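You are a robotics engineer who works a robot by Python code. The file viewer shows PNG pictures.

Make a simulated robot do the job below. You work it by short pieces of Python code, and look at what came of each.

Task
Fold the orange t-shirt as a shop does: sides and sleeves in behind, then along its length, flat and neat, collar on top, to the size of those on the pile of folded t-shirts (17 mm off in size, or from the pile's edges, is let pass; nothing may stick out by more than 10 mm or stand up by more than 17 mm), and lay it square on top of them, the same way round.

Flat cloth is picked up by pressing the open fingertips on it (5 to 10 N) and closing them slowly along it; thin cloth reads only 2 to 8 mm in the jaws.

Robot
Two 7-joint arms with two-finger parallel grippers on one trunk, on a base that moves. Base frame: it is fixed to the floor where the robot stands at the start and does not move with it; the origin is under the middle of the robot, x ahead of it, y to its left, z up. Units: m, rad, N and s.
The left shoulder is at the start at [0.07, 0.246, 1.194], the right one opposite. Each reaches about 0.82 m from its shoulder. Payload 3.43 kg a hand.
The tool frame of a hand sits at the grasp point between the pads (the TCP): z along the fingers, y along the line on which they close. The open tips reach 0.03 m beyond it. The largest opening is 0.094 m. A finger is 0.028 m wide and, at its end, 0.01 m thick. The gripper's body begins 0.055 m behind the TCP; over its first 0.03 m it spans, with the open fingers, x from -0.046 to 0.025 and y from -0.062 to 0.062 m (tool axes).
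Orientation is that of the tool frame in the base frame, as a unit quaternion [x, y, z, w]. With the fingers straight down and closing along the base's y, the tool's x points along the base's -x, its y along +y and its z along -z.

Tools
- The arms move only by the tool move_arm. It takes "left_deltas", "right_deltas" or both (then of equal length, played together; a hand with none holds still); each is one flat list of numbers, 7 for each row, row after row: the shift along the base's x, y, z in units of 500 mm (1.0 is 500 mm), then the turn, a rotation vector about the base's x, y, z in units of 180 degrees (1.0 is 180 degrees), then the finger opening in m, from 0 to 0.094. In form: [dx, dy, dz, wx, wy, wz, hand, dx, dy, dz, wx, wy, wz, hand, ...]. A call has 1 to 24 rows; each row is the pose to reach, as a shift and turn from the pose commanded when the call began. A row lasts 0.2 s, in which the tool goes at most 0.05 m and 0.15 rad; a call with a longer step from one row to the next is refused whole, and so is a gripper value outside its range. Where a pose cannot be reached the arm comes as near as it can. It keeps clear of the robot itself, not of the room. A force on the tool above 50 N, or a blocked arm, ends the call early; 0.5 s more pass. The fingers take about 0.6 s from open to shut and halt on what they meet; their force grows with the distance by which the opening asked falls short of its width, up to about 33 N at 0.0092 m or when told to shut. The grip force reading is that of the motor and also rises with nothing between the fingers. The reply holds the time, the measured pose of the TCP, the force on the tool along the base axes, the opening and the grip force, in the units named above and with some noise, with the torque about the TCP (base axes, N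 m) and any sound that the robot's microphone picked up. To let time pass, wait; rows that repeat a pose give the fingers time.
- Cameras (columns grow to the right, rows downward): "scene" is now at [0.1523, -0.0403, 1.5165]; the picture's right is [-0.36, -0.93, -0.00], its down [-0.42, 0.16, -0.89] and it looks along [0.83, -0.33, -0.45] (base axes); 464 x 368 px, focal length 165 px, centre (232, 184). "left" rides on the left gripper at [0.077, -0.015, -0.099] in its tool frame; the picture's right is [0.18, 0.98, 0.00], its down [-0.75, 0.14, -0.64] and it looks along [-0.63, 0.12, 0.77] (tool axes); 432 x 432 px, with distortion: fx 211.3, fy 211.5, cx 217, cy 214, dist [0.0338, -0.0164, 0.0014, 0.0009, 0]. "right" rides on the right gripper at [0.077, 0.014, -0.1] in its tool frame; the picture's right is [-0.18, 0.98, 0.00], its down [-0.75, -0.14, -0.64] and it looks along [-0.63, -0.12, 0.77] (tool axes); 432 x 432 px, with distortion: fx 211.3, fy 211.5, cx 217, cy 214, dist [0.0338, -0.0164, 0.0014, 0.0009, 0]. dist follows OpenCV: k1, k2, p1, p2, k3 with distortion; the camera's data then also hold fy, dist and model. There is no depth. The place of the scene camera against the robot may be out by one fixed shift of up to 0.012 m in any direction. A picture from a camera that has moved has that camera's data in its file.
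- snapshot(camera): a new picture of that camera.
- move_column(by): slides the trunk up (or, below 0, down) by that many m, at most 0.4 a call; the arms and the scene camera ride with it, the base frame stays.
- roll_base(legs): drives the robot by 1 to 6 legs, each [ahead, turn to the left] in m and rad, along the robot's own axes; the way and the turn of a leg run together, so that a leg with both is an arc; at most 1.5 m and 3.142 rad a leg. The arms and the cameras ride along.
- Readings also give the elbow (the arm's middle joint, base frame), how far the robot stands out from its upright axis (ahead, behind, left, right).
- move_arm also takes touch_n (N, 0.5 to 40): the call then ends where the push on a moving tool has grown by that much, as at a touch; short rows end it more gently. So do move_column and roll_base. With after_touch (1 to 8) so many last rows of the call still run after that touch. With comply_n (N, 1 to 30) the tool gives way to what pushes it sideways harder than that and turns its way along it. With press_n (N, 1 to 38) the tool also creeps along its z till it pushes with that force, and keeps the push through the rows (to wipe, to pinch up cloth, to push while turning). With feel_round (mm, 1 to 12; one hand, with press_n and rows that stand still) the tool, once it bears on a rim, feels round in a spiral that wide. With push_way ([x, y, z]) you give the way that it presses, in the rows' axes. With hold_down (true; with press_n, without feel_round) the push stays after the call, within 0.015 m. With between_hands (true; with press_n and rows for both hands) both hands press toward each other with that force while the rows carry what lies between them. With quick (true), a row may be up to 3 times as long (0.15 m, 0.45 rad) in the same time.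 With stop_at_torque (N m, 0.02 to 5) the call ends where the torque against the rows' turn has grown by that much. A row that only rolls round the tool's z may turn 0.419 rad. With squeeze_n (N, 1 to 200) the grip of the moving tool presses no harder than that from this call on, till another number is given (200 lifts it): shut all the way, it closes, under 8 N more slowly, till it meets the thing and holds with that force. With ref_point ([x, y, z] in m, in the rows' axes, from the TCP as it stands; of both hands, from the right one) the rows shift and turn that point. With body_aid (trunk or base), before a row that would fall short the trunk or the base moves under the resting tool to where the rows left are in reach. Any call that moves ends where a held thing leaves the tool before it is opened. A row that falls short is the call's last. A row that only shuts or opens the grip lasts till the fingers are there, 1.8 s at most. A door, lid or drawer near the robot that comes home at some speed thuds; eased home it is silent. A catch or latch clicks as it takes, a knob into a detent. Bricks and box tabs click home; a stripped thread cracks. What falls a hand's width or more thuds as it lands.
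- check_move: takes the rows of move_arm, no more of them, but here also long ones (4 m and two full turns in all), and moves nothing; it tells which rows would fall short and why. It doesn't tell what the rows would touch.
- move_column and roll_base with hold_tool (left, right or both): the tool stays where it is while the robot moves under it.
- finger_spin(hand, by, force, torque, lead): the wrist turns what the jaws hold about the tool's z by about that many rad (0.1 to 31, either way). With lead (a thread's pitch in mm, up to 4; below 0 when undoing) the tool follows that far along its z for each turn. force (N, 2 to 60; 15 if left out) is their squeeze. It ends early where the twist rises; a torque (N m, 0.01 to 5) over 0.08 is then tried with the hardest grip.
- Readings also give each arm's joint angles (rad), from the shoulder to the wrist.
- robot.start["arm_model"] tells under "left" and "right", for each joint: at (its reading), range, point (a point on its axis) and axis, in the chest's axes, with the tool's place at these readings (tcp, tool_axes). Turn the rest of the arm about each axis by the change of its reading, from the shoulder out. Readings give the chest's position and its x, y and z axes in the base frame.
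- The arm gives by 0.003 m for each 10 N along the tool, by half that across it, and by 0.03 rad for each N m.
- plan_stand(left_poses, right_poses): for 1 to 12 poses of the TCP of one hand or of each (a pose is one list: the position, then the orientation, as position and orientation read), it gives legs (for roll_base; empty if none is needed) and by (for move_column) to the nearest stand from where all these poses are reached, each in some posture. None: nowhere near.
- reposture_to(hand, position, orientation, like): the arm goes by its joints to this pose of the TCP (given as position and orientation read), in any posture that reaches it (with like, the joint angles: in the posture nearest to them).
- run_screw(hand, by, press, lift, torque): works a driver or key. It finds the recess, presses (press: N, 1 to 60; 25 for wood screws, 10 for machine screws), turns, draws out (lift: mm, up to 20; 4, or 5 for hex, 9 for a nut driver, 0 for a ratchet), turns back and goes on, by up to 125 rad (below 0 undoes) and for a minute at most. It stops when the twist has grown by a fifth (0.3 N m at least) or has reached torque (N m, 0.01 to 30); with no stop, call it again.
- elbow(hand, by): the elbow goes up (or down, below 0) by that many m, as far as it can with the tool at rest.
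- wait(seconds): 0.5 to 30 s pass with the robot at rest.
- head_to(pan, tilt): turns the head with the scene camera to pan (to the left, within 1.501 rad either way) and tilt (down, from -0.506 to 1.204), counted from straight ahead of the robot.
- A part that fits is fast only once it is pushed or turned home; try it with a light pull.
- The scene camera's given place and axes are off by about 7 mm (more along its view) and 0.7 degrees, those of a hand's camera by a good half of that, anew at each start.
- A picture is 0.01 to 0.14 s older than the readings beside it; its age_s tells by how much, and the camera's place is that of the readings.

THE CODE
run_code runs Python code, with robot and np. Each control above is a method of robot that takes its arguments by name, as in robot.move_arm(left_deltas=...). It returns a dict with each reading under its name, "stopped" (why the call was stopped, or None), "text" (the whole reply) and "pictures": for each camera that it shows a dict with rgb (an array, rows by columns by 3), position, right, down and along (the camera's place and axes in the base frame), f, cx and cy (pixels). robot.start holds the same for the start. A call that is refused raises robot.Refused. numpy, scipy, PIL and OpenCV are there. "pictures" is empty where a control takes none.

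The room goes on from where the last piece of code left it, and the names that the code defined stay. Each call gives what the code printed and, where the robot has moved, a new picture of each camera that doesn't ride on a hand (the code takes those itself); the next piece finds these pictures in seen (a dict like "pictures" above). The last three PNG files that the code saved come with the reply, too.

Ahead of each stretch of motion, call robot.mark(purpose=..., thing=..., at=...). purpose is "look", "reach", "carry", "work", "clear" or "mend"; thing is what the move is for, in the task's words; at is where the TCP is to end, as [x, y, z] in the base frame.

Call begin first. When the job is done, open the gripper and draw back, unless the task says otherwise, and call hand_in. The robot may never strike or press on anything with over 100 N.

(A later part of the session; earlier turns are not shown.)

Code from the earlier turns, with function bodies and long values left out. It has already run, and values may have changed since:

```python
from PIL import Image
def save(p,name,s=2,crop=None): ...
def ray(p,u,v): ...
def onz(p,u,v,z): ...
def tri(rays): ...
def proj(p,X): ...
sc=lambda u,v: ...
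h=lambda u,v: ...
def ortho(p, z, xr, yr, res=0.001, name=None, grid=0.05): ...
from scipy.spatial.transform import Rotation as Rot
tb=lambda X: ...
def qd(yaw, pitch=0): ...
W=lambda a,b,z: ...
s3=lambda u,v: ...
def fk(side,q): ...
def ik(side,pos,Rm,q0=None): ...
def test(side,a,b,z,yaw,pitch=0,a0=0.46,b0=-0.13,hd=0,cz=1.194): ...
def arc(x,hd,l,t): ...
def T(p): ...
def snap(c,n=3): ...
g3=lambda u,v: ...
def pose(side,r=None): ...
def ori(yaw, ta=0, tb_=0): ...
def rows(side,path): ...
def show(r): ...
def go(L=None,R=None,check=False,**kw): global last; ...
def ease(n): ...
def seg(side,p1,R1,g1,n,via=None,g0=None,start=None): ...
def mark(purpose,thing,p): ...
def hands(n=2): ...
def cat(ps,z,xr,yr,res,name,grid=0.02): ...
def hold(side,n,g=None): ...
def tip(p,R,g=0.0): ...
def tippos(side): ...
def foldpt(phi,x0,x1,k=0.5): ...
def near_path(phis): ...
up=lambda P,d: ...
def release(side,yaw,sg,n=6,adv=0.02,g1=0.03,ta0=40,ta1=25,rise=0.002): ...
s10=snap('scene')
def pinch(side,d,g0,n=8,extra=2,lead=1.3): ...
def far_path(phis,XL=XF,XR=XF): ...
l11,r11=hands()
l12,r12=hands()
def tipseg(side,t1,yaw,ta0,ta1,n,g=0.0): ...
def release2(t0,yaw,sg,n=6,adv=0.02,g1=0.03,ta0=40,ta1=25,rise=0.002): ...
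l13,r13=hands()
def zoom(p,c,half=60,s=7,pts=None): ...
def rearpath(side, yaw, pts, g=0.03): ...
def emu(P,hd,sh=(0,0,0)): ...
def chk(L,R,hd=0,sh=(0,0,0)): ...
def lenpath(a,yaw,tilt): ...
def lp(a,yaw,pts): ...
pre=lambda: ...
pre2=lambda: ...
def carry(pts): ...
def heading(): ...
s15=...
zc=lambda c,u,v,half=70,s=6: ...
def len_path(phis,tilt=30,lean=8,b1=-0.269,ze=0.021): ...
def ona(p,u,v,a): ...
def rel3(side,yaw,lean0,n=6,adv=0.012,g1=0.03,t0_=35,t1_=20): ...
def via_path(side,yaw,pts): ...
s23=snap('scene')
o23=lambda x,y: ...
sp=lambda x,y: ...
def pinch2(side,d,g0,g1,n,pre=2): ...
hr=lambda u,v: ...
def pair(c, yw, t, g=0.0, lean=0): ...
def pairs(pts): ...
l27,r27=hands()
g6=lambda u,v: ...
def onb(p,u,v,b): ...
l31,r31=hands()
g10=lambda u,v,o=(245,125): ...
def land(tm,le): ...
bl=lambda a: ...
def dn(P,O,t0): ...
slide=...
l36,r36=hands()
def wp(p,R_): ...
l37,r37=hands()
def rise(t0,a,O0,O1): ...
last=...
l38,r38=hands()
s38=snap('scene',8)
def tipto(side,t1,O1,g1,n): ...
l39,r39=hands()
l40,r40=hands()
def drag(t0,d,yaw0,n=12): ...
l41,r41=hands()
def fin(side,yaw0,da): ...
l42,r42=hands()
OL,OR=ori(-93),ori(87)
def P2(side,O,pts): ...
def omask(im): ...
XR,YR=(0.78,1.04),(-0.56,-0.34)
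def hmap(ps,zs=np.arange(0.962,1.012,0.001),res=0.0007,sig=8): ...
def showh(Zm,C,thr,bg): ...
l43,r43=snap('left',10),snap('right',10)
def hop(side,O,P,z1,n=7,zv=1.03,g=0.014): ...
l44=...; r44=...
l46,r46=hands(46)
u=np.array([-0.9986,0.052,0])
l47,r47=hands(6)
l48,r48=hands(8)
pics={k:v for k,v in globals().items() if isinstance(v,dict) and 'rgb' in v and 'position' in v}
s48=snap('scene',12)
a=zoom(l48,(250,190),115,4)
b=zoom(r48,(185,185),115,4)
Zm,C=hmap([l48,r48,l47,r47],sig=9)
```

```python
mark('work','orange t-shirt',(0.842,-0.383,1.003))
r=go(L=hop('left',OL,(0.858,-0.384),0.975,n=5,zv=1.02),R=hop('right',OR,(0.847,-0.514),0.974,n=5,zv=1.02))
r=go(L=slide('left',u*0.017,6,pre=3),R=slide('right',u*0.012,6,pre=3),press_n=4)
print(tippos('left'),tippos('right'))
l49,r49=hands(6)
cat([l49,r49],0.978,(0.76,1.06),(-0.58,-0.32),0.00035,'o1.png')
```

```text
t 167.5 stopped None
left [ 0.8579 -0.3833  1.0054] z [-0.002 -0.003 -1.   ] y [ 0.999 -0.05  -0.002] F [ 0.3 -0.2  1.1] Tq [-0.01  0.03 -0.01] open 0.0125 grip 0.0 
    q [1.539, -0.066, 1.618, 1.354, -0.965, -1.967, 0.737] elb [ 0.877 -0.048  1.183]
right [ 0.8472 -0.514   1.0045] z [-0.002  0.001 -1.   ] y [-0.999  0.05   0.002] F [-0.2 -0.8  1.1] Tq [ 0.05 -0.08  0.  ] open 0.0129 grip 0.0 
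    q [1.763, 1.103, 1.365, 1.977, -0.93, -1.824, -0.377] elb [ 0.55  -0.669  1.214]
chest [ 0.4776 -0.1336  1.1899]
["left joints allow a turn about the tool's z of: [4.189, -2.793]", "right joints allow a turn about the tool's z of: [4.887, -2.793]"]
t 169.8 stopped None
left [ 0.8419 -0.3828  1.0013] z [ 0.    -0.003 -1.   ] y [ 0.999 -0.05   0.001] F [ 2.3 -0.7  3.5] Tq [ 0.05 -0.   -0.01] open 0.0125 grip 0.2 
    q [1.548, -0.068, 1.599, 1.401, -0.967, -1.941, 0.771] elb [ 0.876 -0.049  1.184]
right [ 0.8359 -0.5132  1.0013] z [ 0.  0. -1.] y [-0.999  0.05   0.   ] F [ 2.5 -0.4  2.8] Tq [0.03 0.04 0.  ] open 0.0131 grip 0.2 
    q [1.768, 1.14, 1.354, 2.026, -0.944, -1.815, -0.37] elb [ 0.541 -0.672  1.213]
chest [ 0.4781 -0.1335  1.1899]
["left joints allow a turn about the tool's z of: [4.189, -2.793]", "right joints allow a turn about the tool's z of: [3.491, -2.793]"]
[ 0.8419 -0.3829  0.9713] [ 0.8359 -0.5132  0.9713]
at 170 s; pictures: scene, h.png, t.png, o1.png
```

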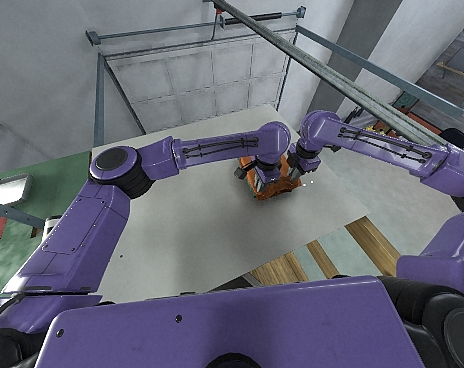

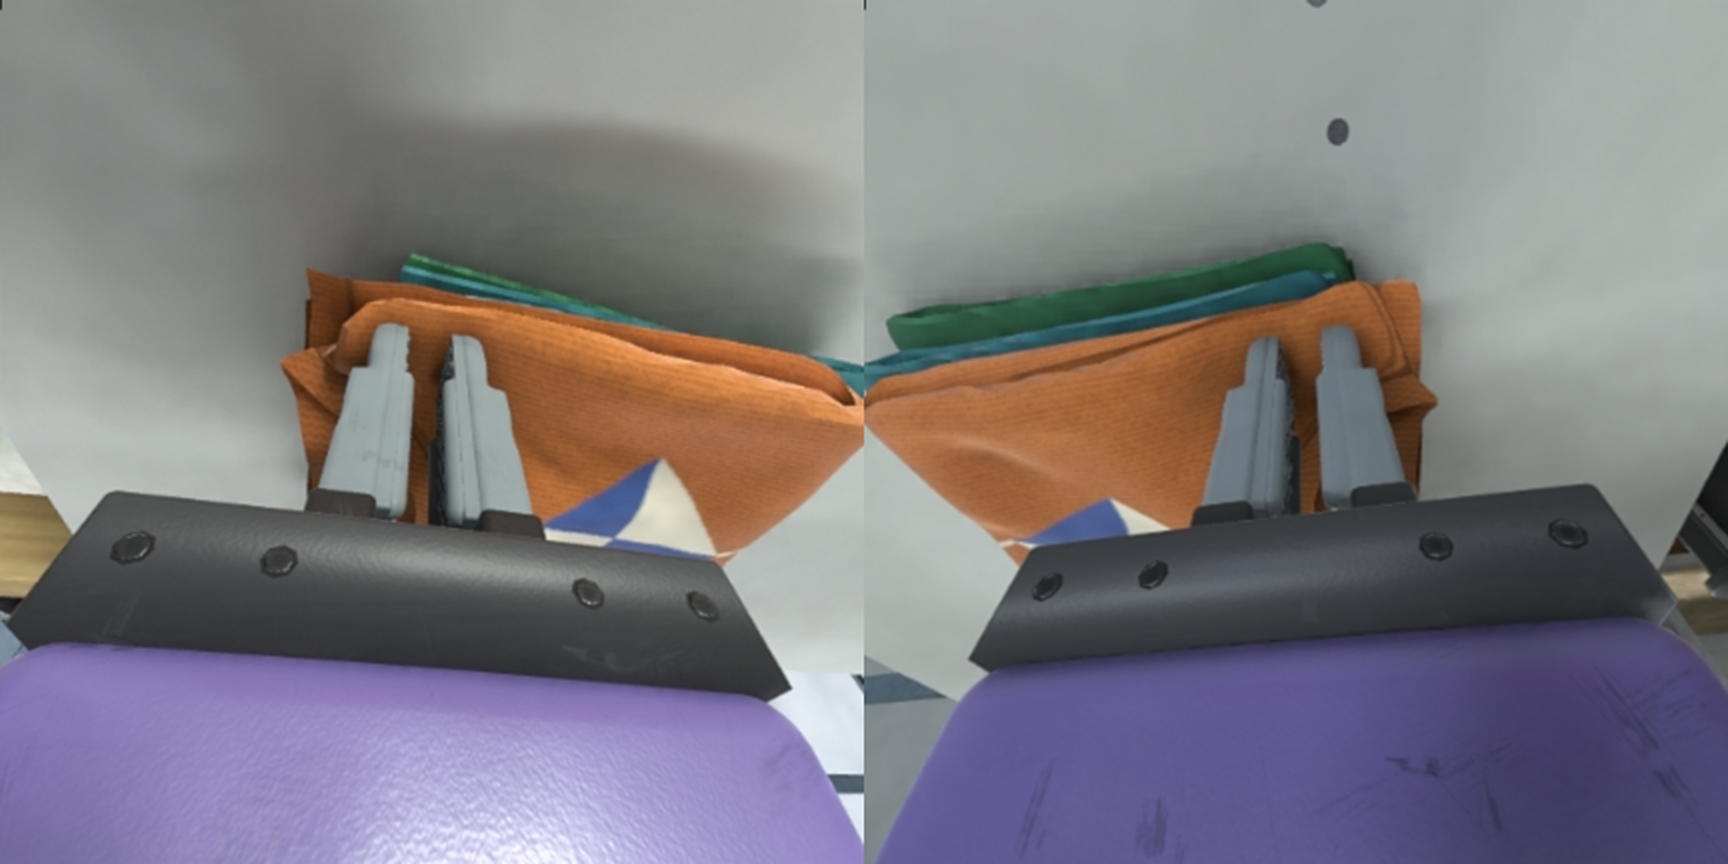

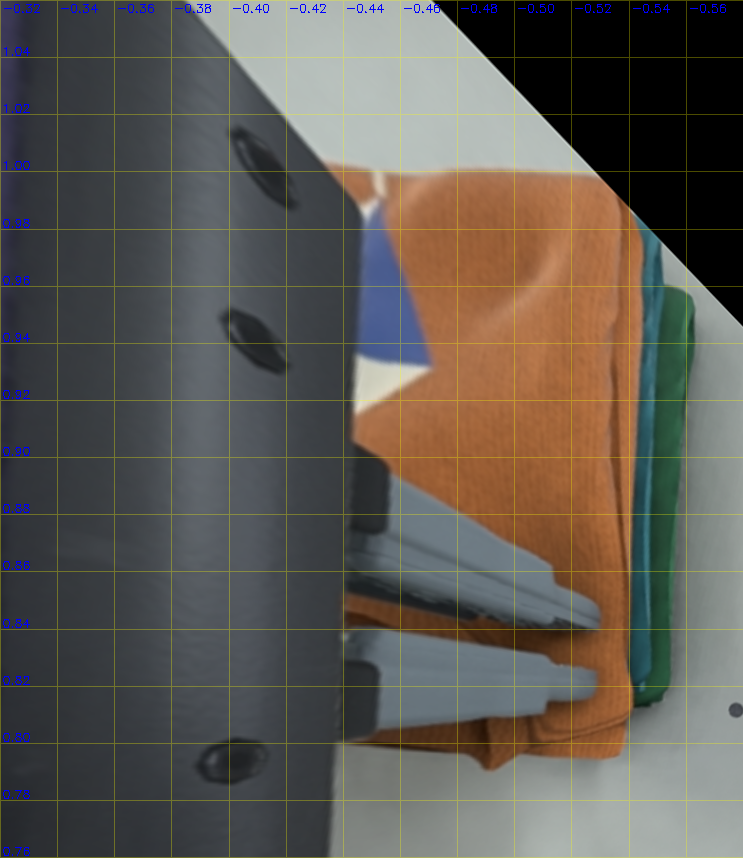

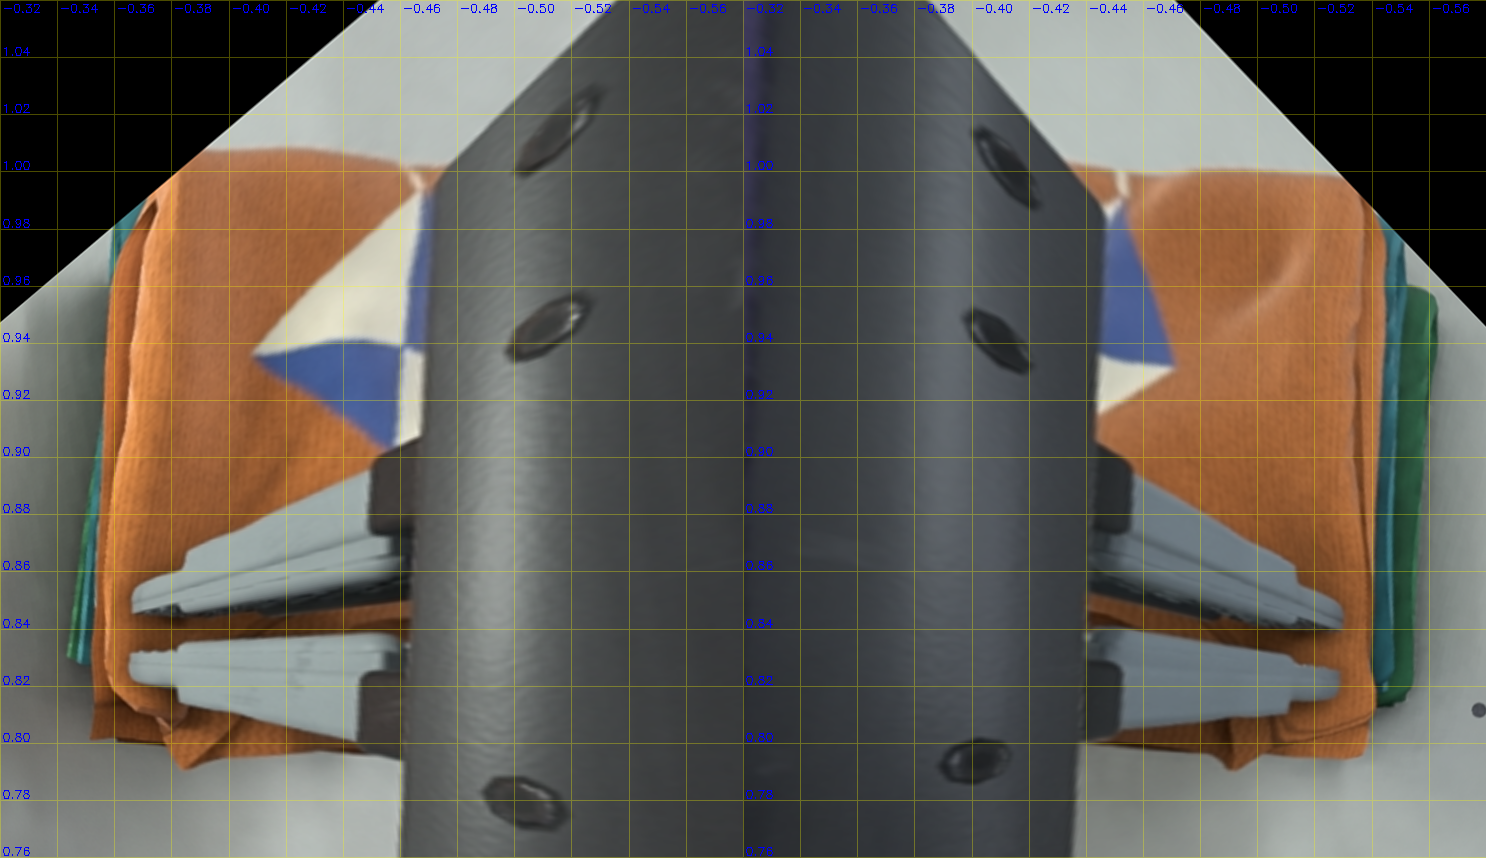

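```python
mark('clear','orange t-shirt',(0.885,-0.345,1.115))
def rise(side,O,P,z1,n=7):
    t0=tippos(side);t1=np.array([P[0],P[1],z1]);c1=np.array([t0[0],t0[1],1.04]);c2=np.array([(t0[0]+P[0])/2,(t0[1]+P[1])/2,z1]);out=[]
    for s in ease(n):
        t=(1-s)**3*t0+3*s*(1-s)**2*c1+3*s*s*(1-s)*c2+s**3*t1
        out.append(tip(t,O,float(0.014+0.076*np.clip((t[2]-1.0)/0.07,0,1))))
    return out
Lr=rise('left',OL,(0.895,-0.345),1.085);Rr=rise('right',OR,(0.885,-0.555),1.085)
c=go(L=Lr,R=Rr,check=True)
if 'every row' in c['text']:
    r=go(L=Lr,R=Rr)
    l50,r50=hands(8)
    cat([l50,r50],0.98,(0.76,1.06),(-0.58,-0.32),0.00035,'o1.png')
```

```text
every row is in reach
t 171.7 stopped None
left [ 0.8939 -0.3449  1.114 ] z [ 0.  0. -1.] y [ 0.998 -0.057  0.   ] F [-0.9  0.   0.6] Tq [-0.02 -0.13  0.  ] open 0.0901 grip 0.1 
    q [1.752, 0.056, 1.681, 1.375, -0.679, -2.135, 0.745] elb [ 0.885 -0.014  1.249]
right [ 0.8838 -0.5545  1.1142] z [-0.002  0.001 -1.   ] y [-0.999  0.05   0.002] F [-0.1  0.1  0. ] Tq [-0.04 -0.04 -0.02] open 0.0897 grip 0.1 
    q [1.946, 1.009, 1.408, 1.709, -0.634, -2.101, -0.4] elb [ 0.568 -0.658  1.255]
chest [ 0.4781 -0.1337  1.1937]
["left joints allow a turn about the tool's z of: [4.189, -2.967]", "right joints allow a turn about the tool's z of: [4.712, -3.142]"]
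at 172 s; pictures: scene, h.png, t.png, o1.png
```

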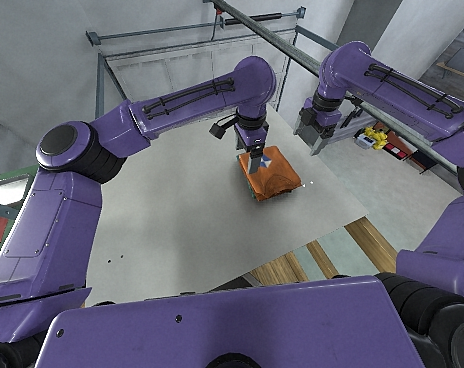

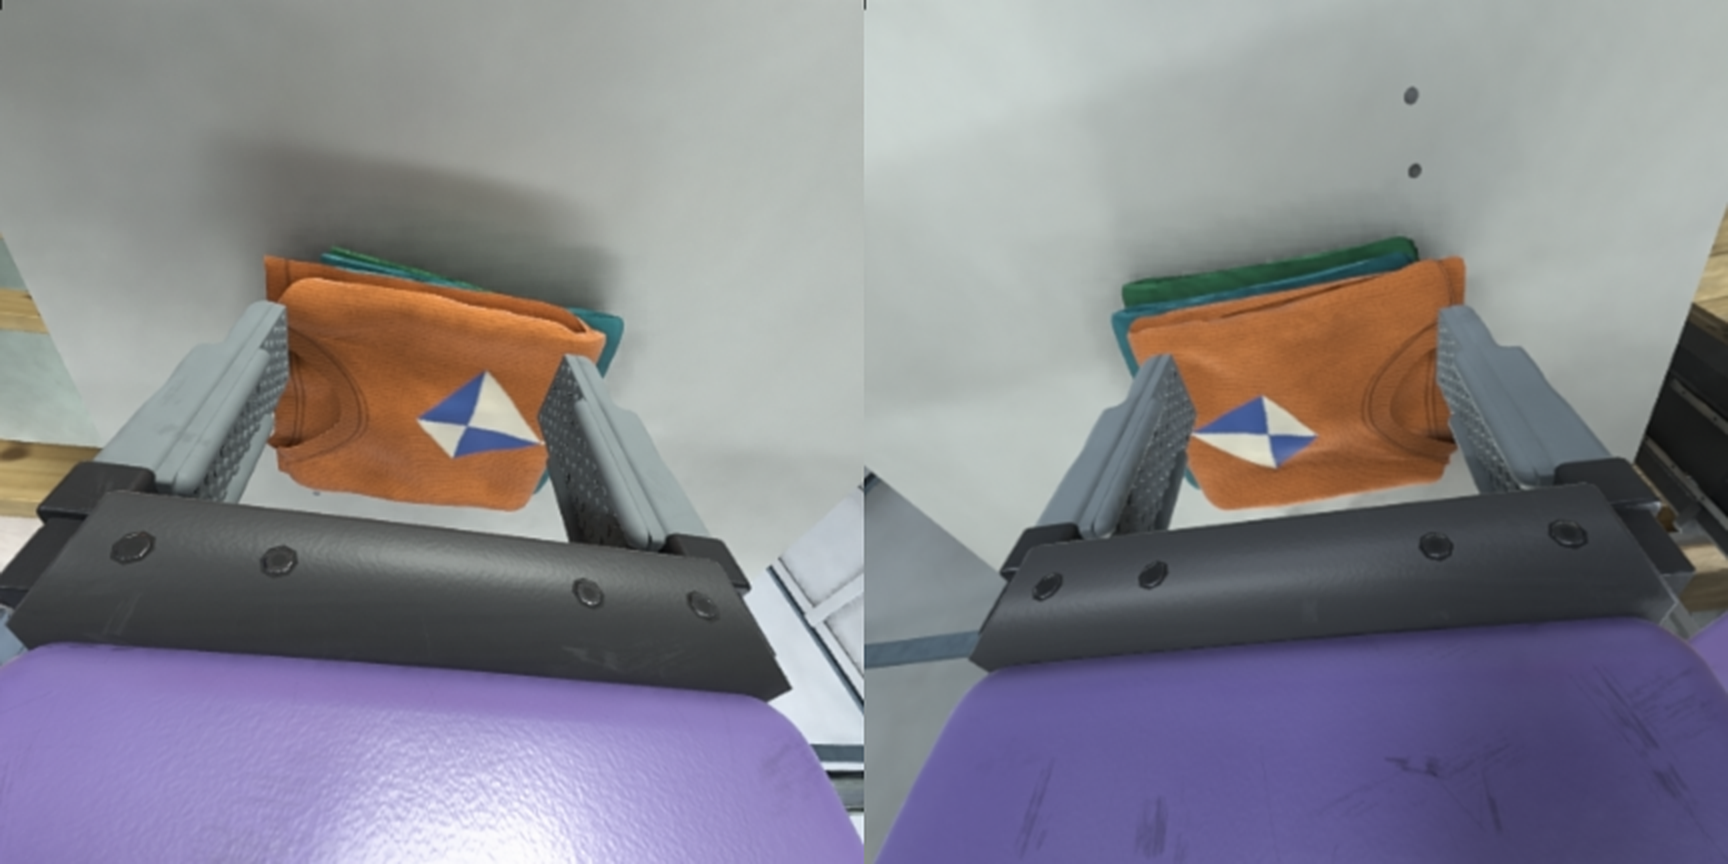

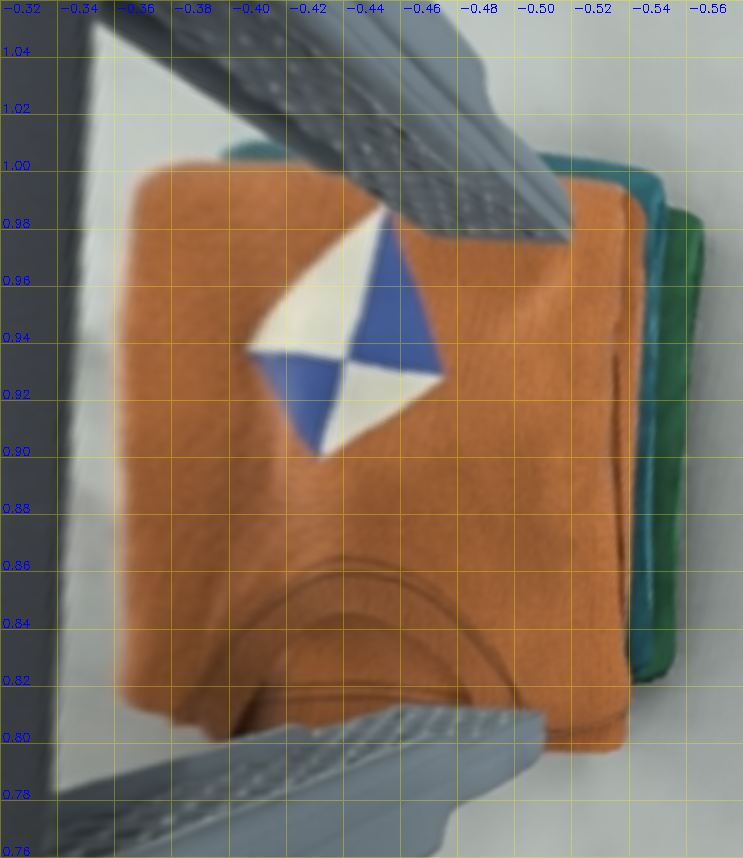

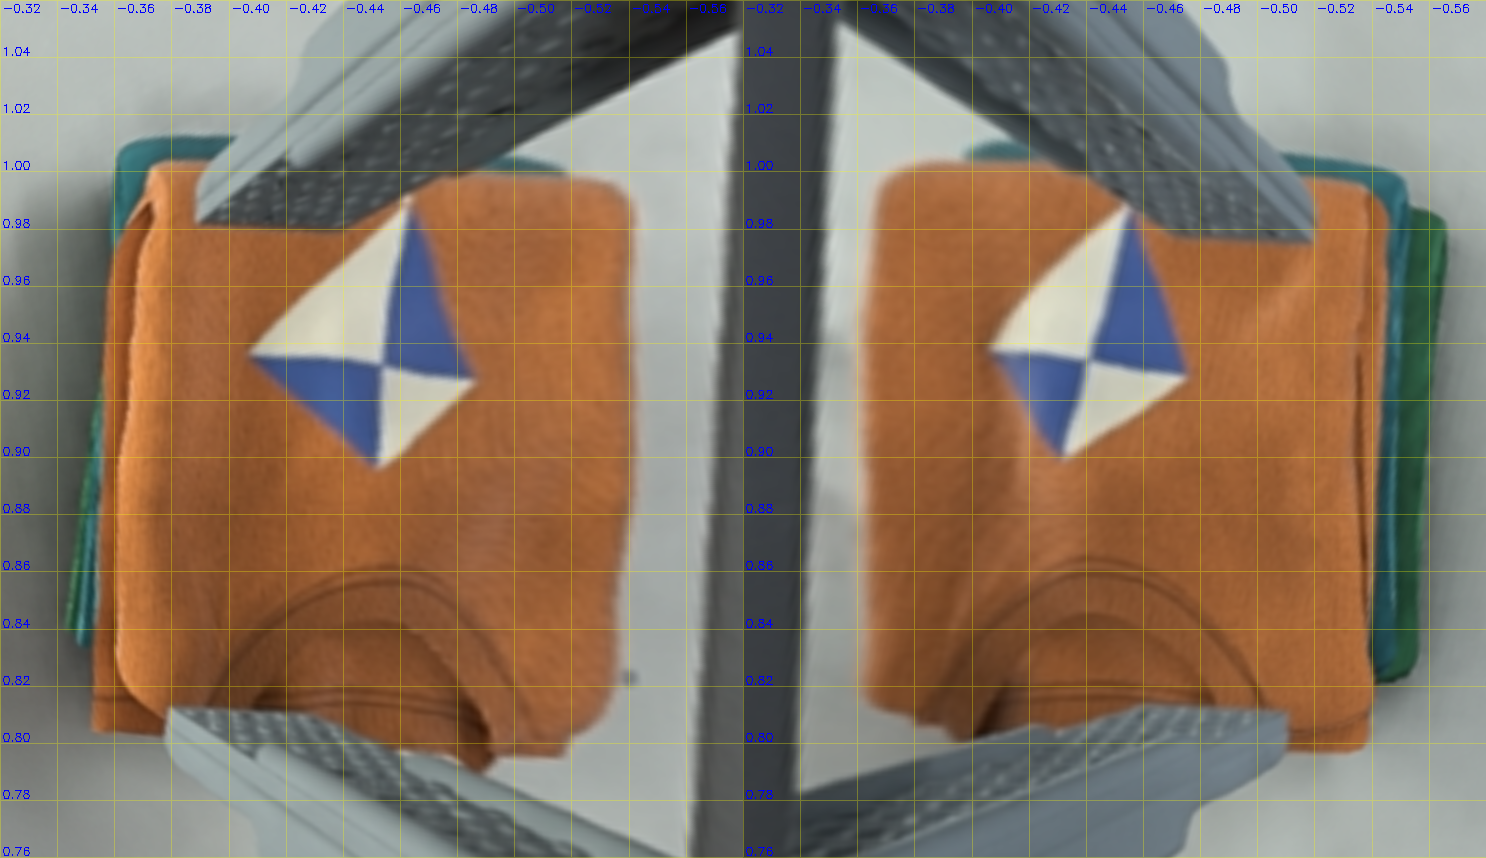

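```python
cat([l27,l31,l36,l38],0.955,(0.96,1.06),(-0.46,-0.34),0.0003,'/tmp/a.png',0.01)
cat([l42,l44,l48,l50],0.955,(0.96,1.06),(-0.46,-0.34),0.0003,'/tmp/b.png',0.01)
cat([r27,r31,r36,r38],0.955,(0.96,1.06),(-0.58,-0.46),0.0003,'/tmp/c.png',0.01)
cat([r42,r44,r48,r50],0.955,(0.96,1.06),(-0.58,-0.46),0.0003,'/tmp/d.png',0.01)
Image.fromarray(np.vstack([np.array(Image.open('/tmp/%s.png'%k)) for k in 'abcd'])).save('o2.png')
s50=snap('scene',12)
cat([s23,s38,s50],0.955,(0.76,1.08),(-0.58,-0.32),0.0005,'o3.png')
for f in('o2.png','o3.png'): Image.open(f).copy().save(f)
```

```text
at 172 s; pictures: t.png, o2.png, o3.png
```

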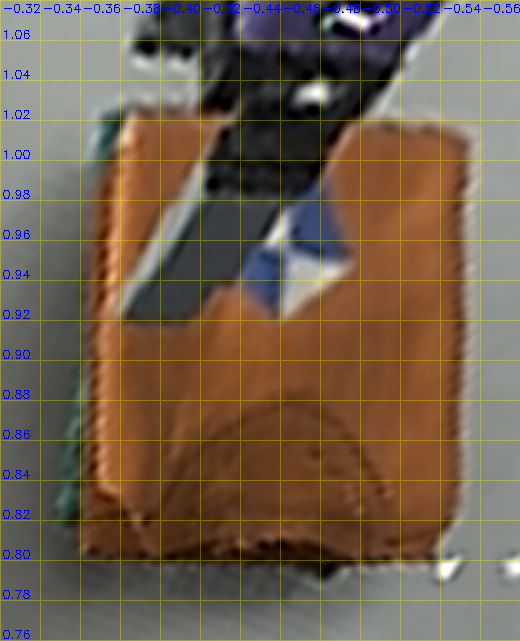

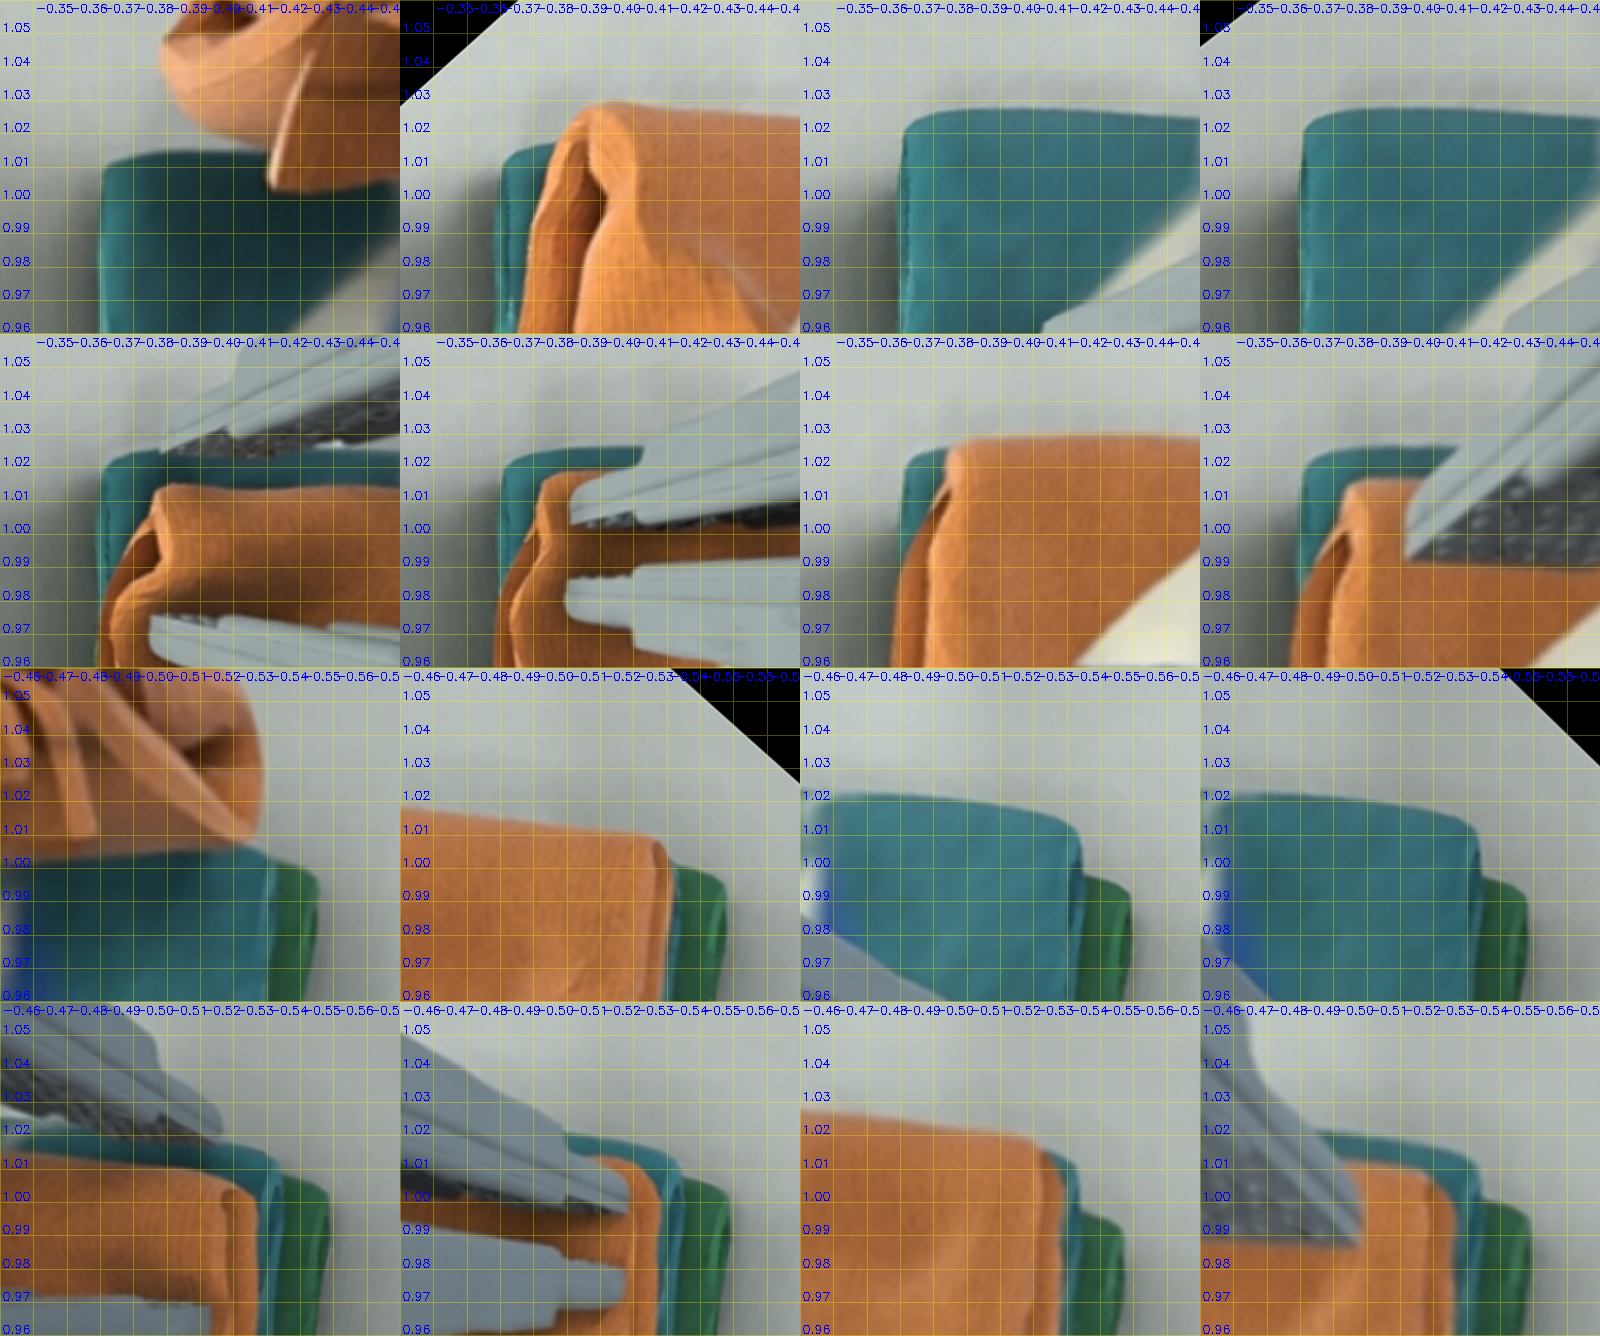

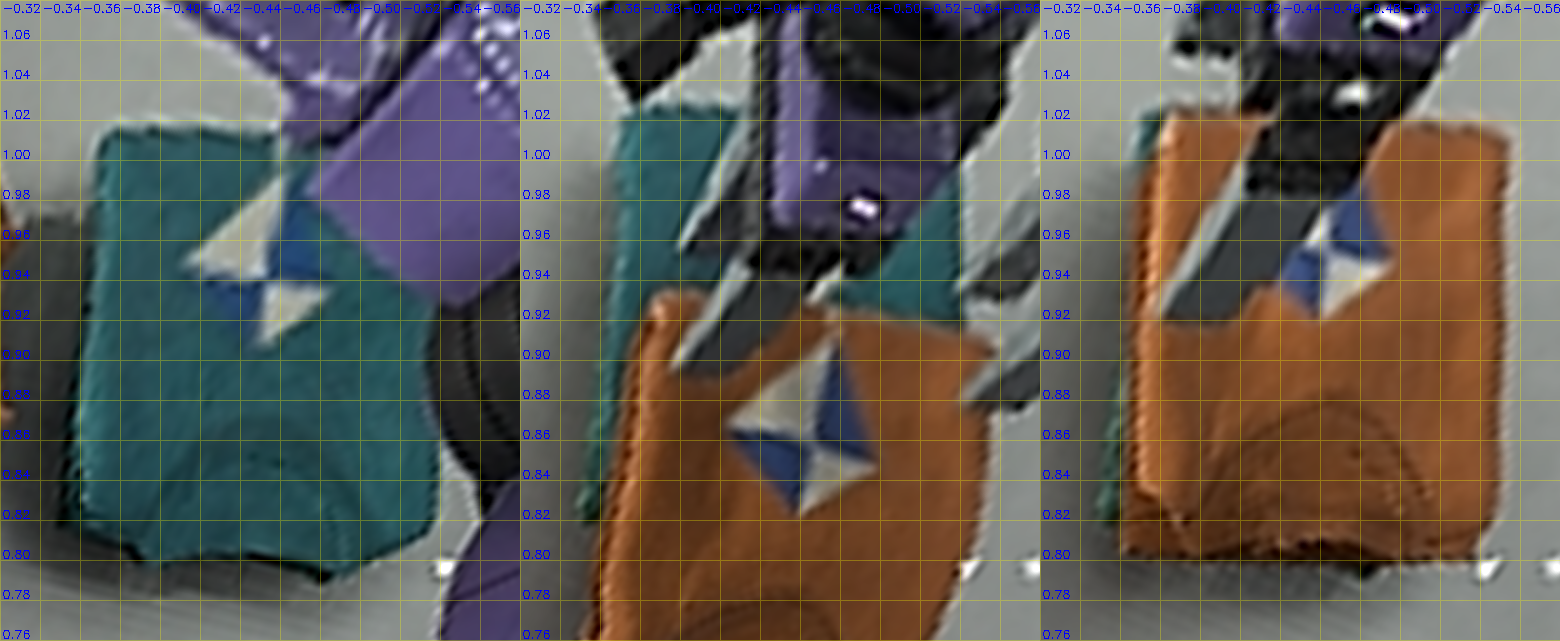

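```python
def camM(p): return np.stack([p['right'],p['down'],p['along']],1)
rel={}
for side,p in(('left',l50),('right',r50)):
    P,R_=pose(side);M=R_.as_matrix();rel[side]=(M.T@(p['position']-P),M.T@camM(p))
def toolof(side,p):
    o,Mc=rel[side];M=camM(p)@np.linalg.inv(Mc);return p['position']-M@o,M
for n in(38,39,40,41,42,44):
    for side,k in(('left','l'),('right','r')):
        P,M=toolof(side,globals()[k+str(n)]);print(n,side,'tip',np.round(P+0.03*M[:,2],4),'z',np.round(M[:,2],3),'y',np.round(M[:,1],3))
cat([l40,l41,l42],0.975,(0.80,1.06),(-0.50,-0.32),0.00035,'o2.png')
Image.fromarray(np.hstack([zoom(p,(216,200),110,4) for p in (l39,l40)])).save('z.png')
```

```text
38 left tip [ 0.8991 -0.3938  0.9993] z [-0.05   0.    -0.999] y [ 0.996 -0.077 -0.049]
38 right tip [ 0.8825 -0.5246  0.9985] z [-0.128  0.004 -0.992] y [-0.989  0.067  0.128]
39 left tip [ 0.9012 -0.3955  0.9698] z [-0.123  0.013 -0.992] y [ 0.986 -0.11  -0.124]
39 right tip [ 0.8827 -0.525   0.9697] z [-0.116  0.015 -0.993] y [-0.987  0.113  0.117]
40 left tip [ 0.8839 -0.3945  0.9698] z [-0.123  0.008 -0.992] y [ 0.986 -0.11  -0.123]
40 right tip [ 0.8668 -0.5222  0.9691] z [-0.115  0.012 -0.993] y [-0.987  0.111  0.115]
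41 left tip [ 0.976  -0.3901  0.9783] z [-0.035  0.006 -0.999] y [ 0.998 -0.058 -0.035]
41 right tip [ 0.9655 -0.5201  0.9775] z [-0.044  0.001 -0.999] y [-0.997  0.059  0.044]
42 left tip [ 1.0018 -0.3908  0.9737] z [-0.006 -0.003 -1.   ] y [ 0.998 -0.058 -0.005]
42 right tip [ 0.9937 -0.5213  0.9736] z [ 0.001  0.002 -1.   ] y [-0.999  0.055 -0.001]
44 left tip [ 0.9964 -0.396   0.9709] z [ 0.005 -0.    -1.   ] y [ 0.999 -0.053  0.005]
44 right tip [ 0.9892 -0.5226  0.9703] z [ 0.006 -0.002 -1.   ] y [-0.999  0.05  -0.006]
at 172 s; pictures: t.png, o2.png, z.png
```

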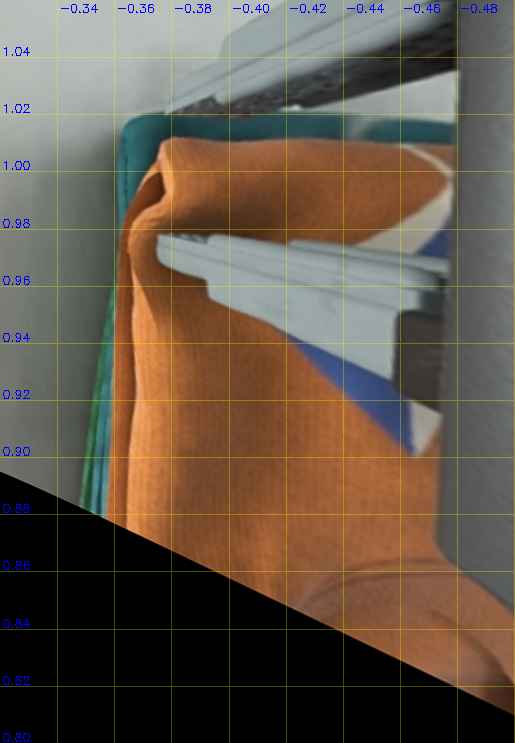

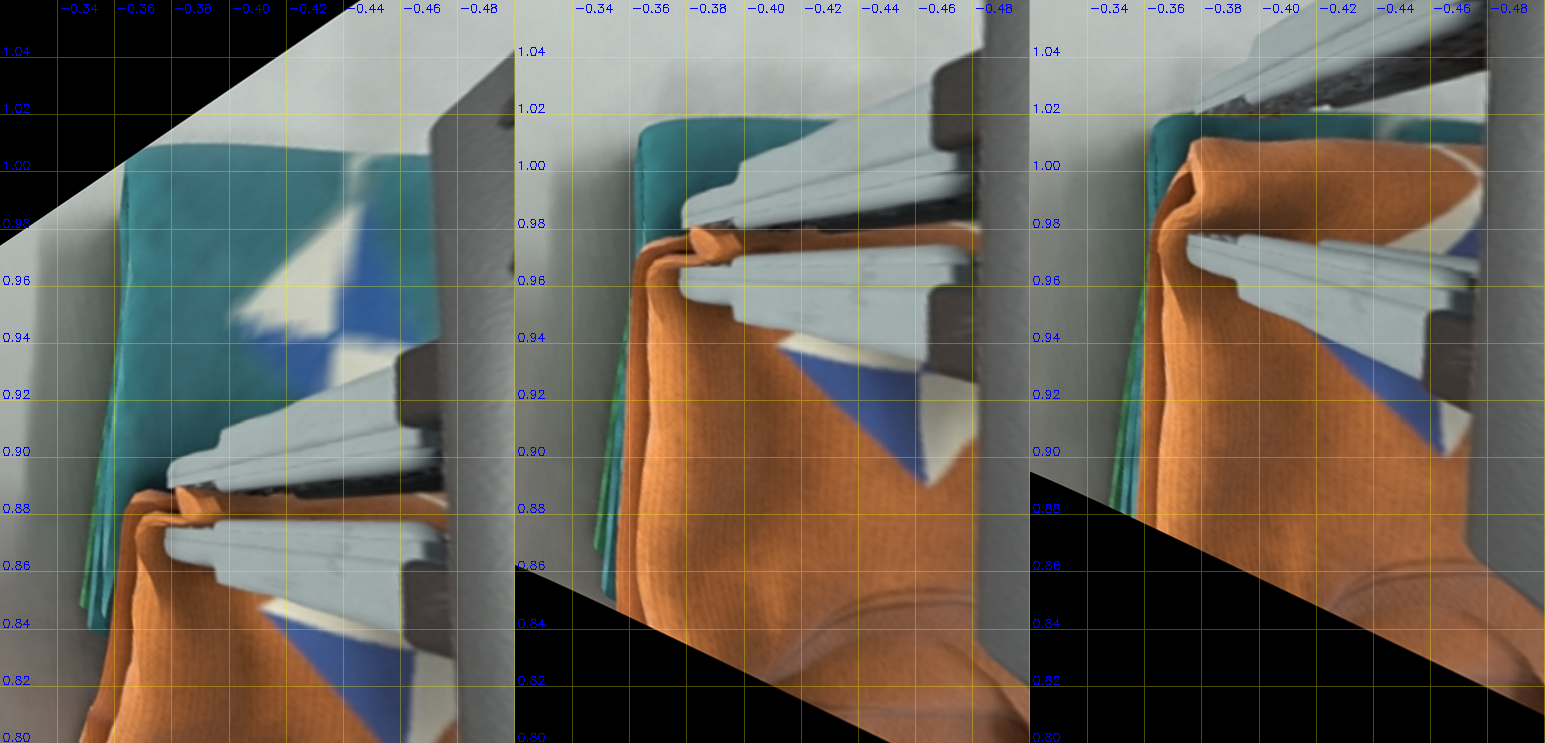

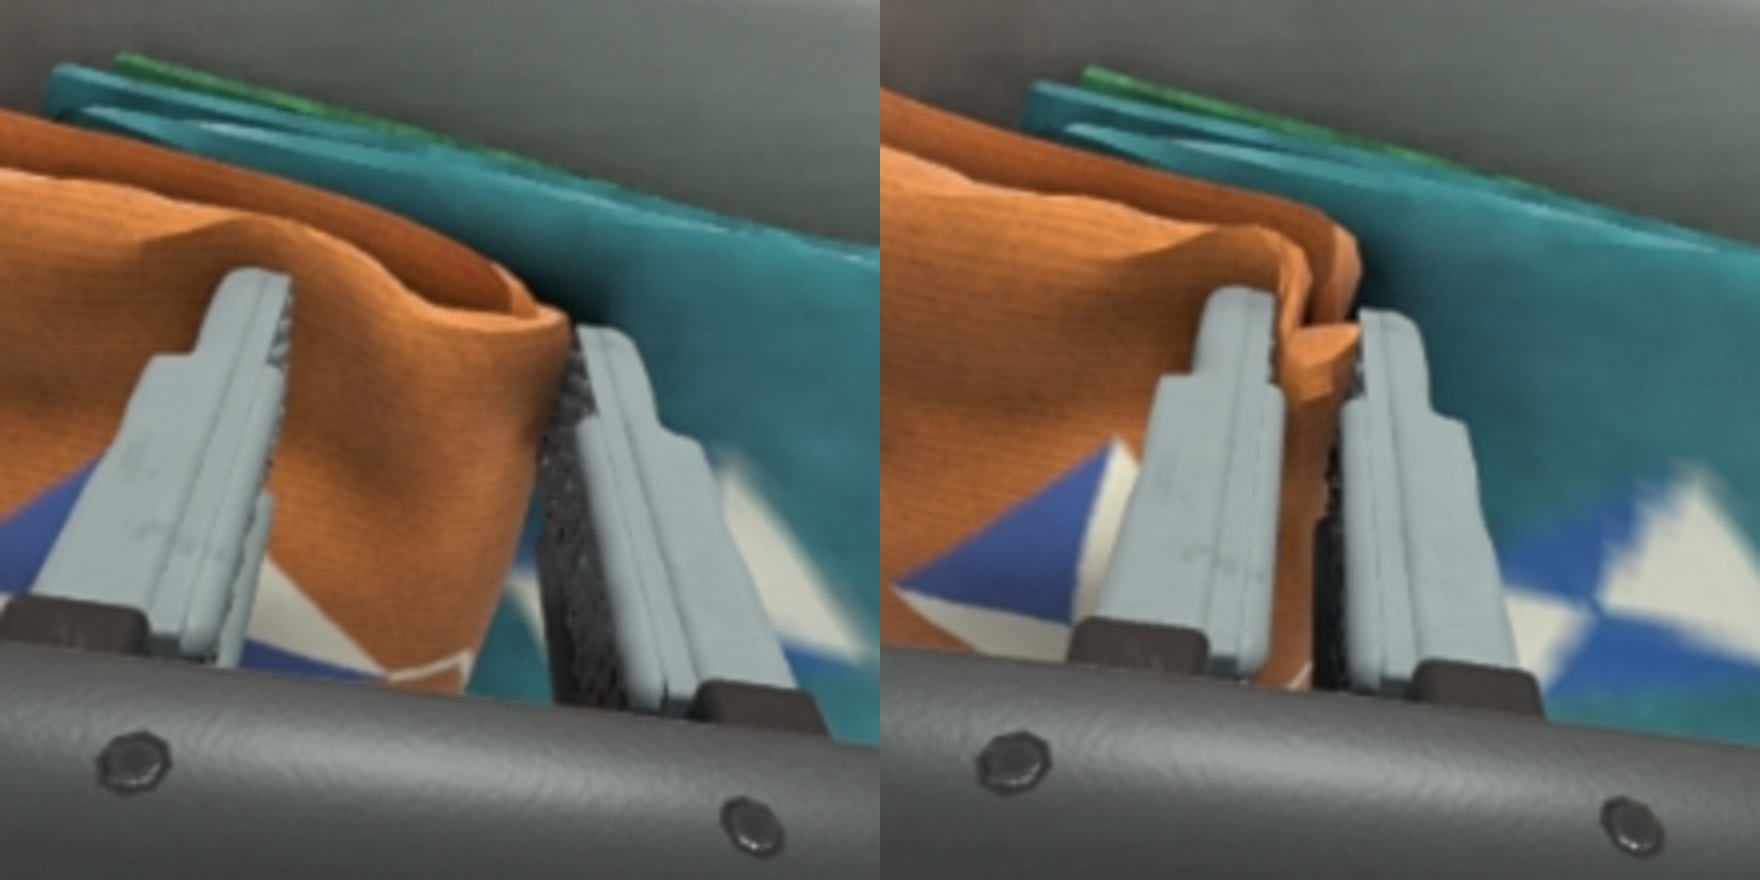

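```python
OLt,ORt=ori(-93,-7),ori(87,-7)
def descend(side,O1,t1,g1,n=7):
    t0=tippos(side);O0=pose(side)[1];rv=(O1*O0.inv()).as_rotvec();g0=last[side+'_opening'];t1=np.array(t1)
    c1=np.array([t0[0]+0.5*(t1[0]-t0[0]),t0[1]+0.5*(t1[1]-t0[1]),t0[2]-0.01]);c2=np.array([t1[0]+0.004,t1[1],t1[2]+0.065]);out=[]
    for s in ease(n):
        k=min(1,s/0.7)
        out.append(tip((1-s)**3*t0+3*s*(1-s)**2*c1+3*s*s*(1-s)*c2+s**3*t1,Rot.from_rotvec(rv*k)*O0,g0+(g1-g0)*k))
    return out
gl,gr=np.array([0.9865,-0.394,0.9695]),np.array([0.9795,-0.523,0.9692])
Ld=descend('left',OLt,gl,0.045,8);Rd=descend('right',ORt,gr,0.045,8)
c=go(L=Ld,R=Rd,check=True)
if 'every row' in c['text']:
    mark('mend','orange t-shirt',Ld[-1][0])
    r=go(L=Ld,R=Rd)
    print(tippos('left'),tippos('right'))
    l51,r51=hands(4);s51=snap('scene',10)
    cat([s50,s51],0.97,(0.76,1.06),(-0.58,-0.32),0.0004,'o3.png')
```

```text
every row is in reach
t 174.1 stopped None
left [ 0.9904 -0.3942  0.9997] z [-0.123  0.005 -0.992] y [ 0.991 -0.049 -0.123] F [-0.6 -0.   1.6] Tq [-0.01 -0.03 -0.01] open 0.0566 grip 0.4 
    q [1.536, -0.335, 1.649, 0.461, -0.888, -2.016, 0.143] elb [ 0.832 -0.112  1.187]
right [ 0.9832 -0.523   0.9993] z [-0.12  -0.007 -0.993] y [-0.991  0.053  0.12 ] F [-0.4  0.2  1.1] Tq [-0.05  0.05 -0.01] open 0.0559 grip 1.3 
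    q [1.672, 0.586, 1.382, 1.201, -0.778, -1.95, -0.576] elb [ 0.679 -0.594  1.215]
chest [ 0.4778 -0.1337  1.1942]
["left joints allow a turn about the tool's z of: [3.142, -2.967]", "right joints allow a turn about the tool's z of: [4.538, -2.967]"]
[ 0.9867 -0.3941  0.9699] [ 0.9796 -0.5232  0.9695]
at 175 s; pictures: scene, h.png, t.png, o3.png
```

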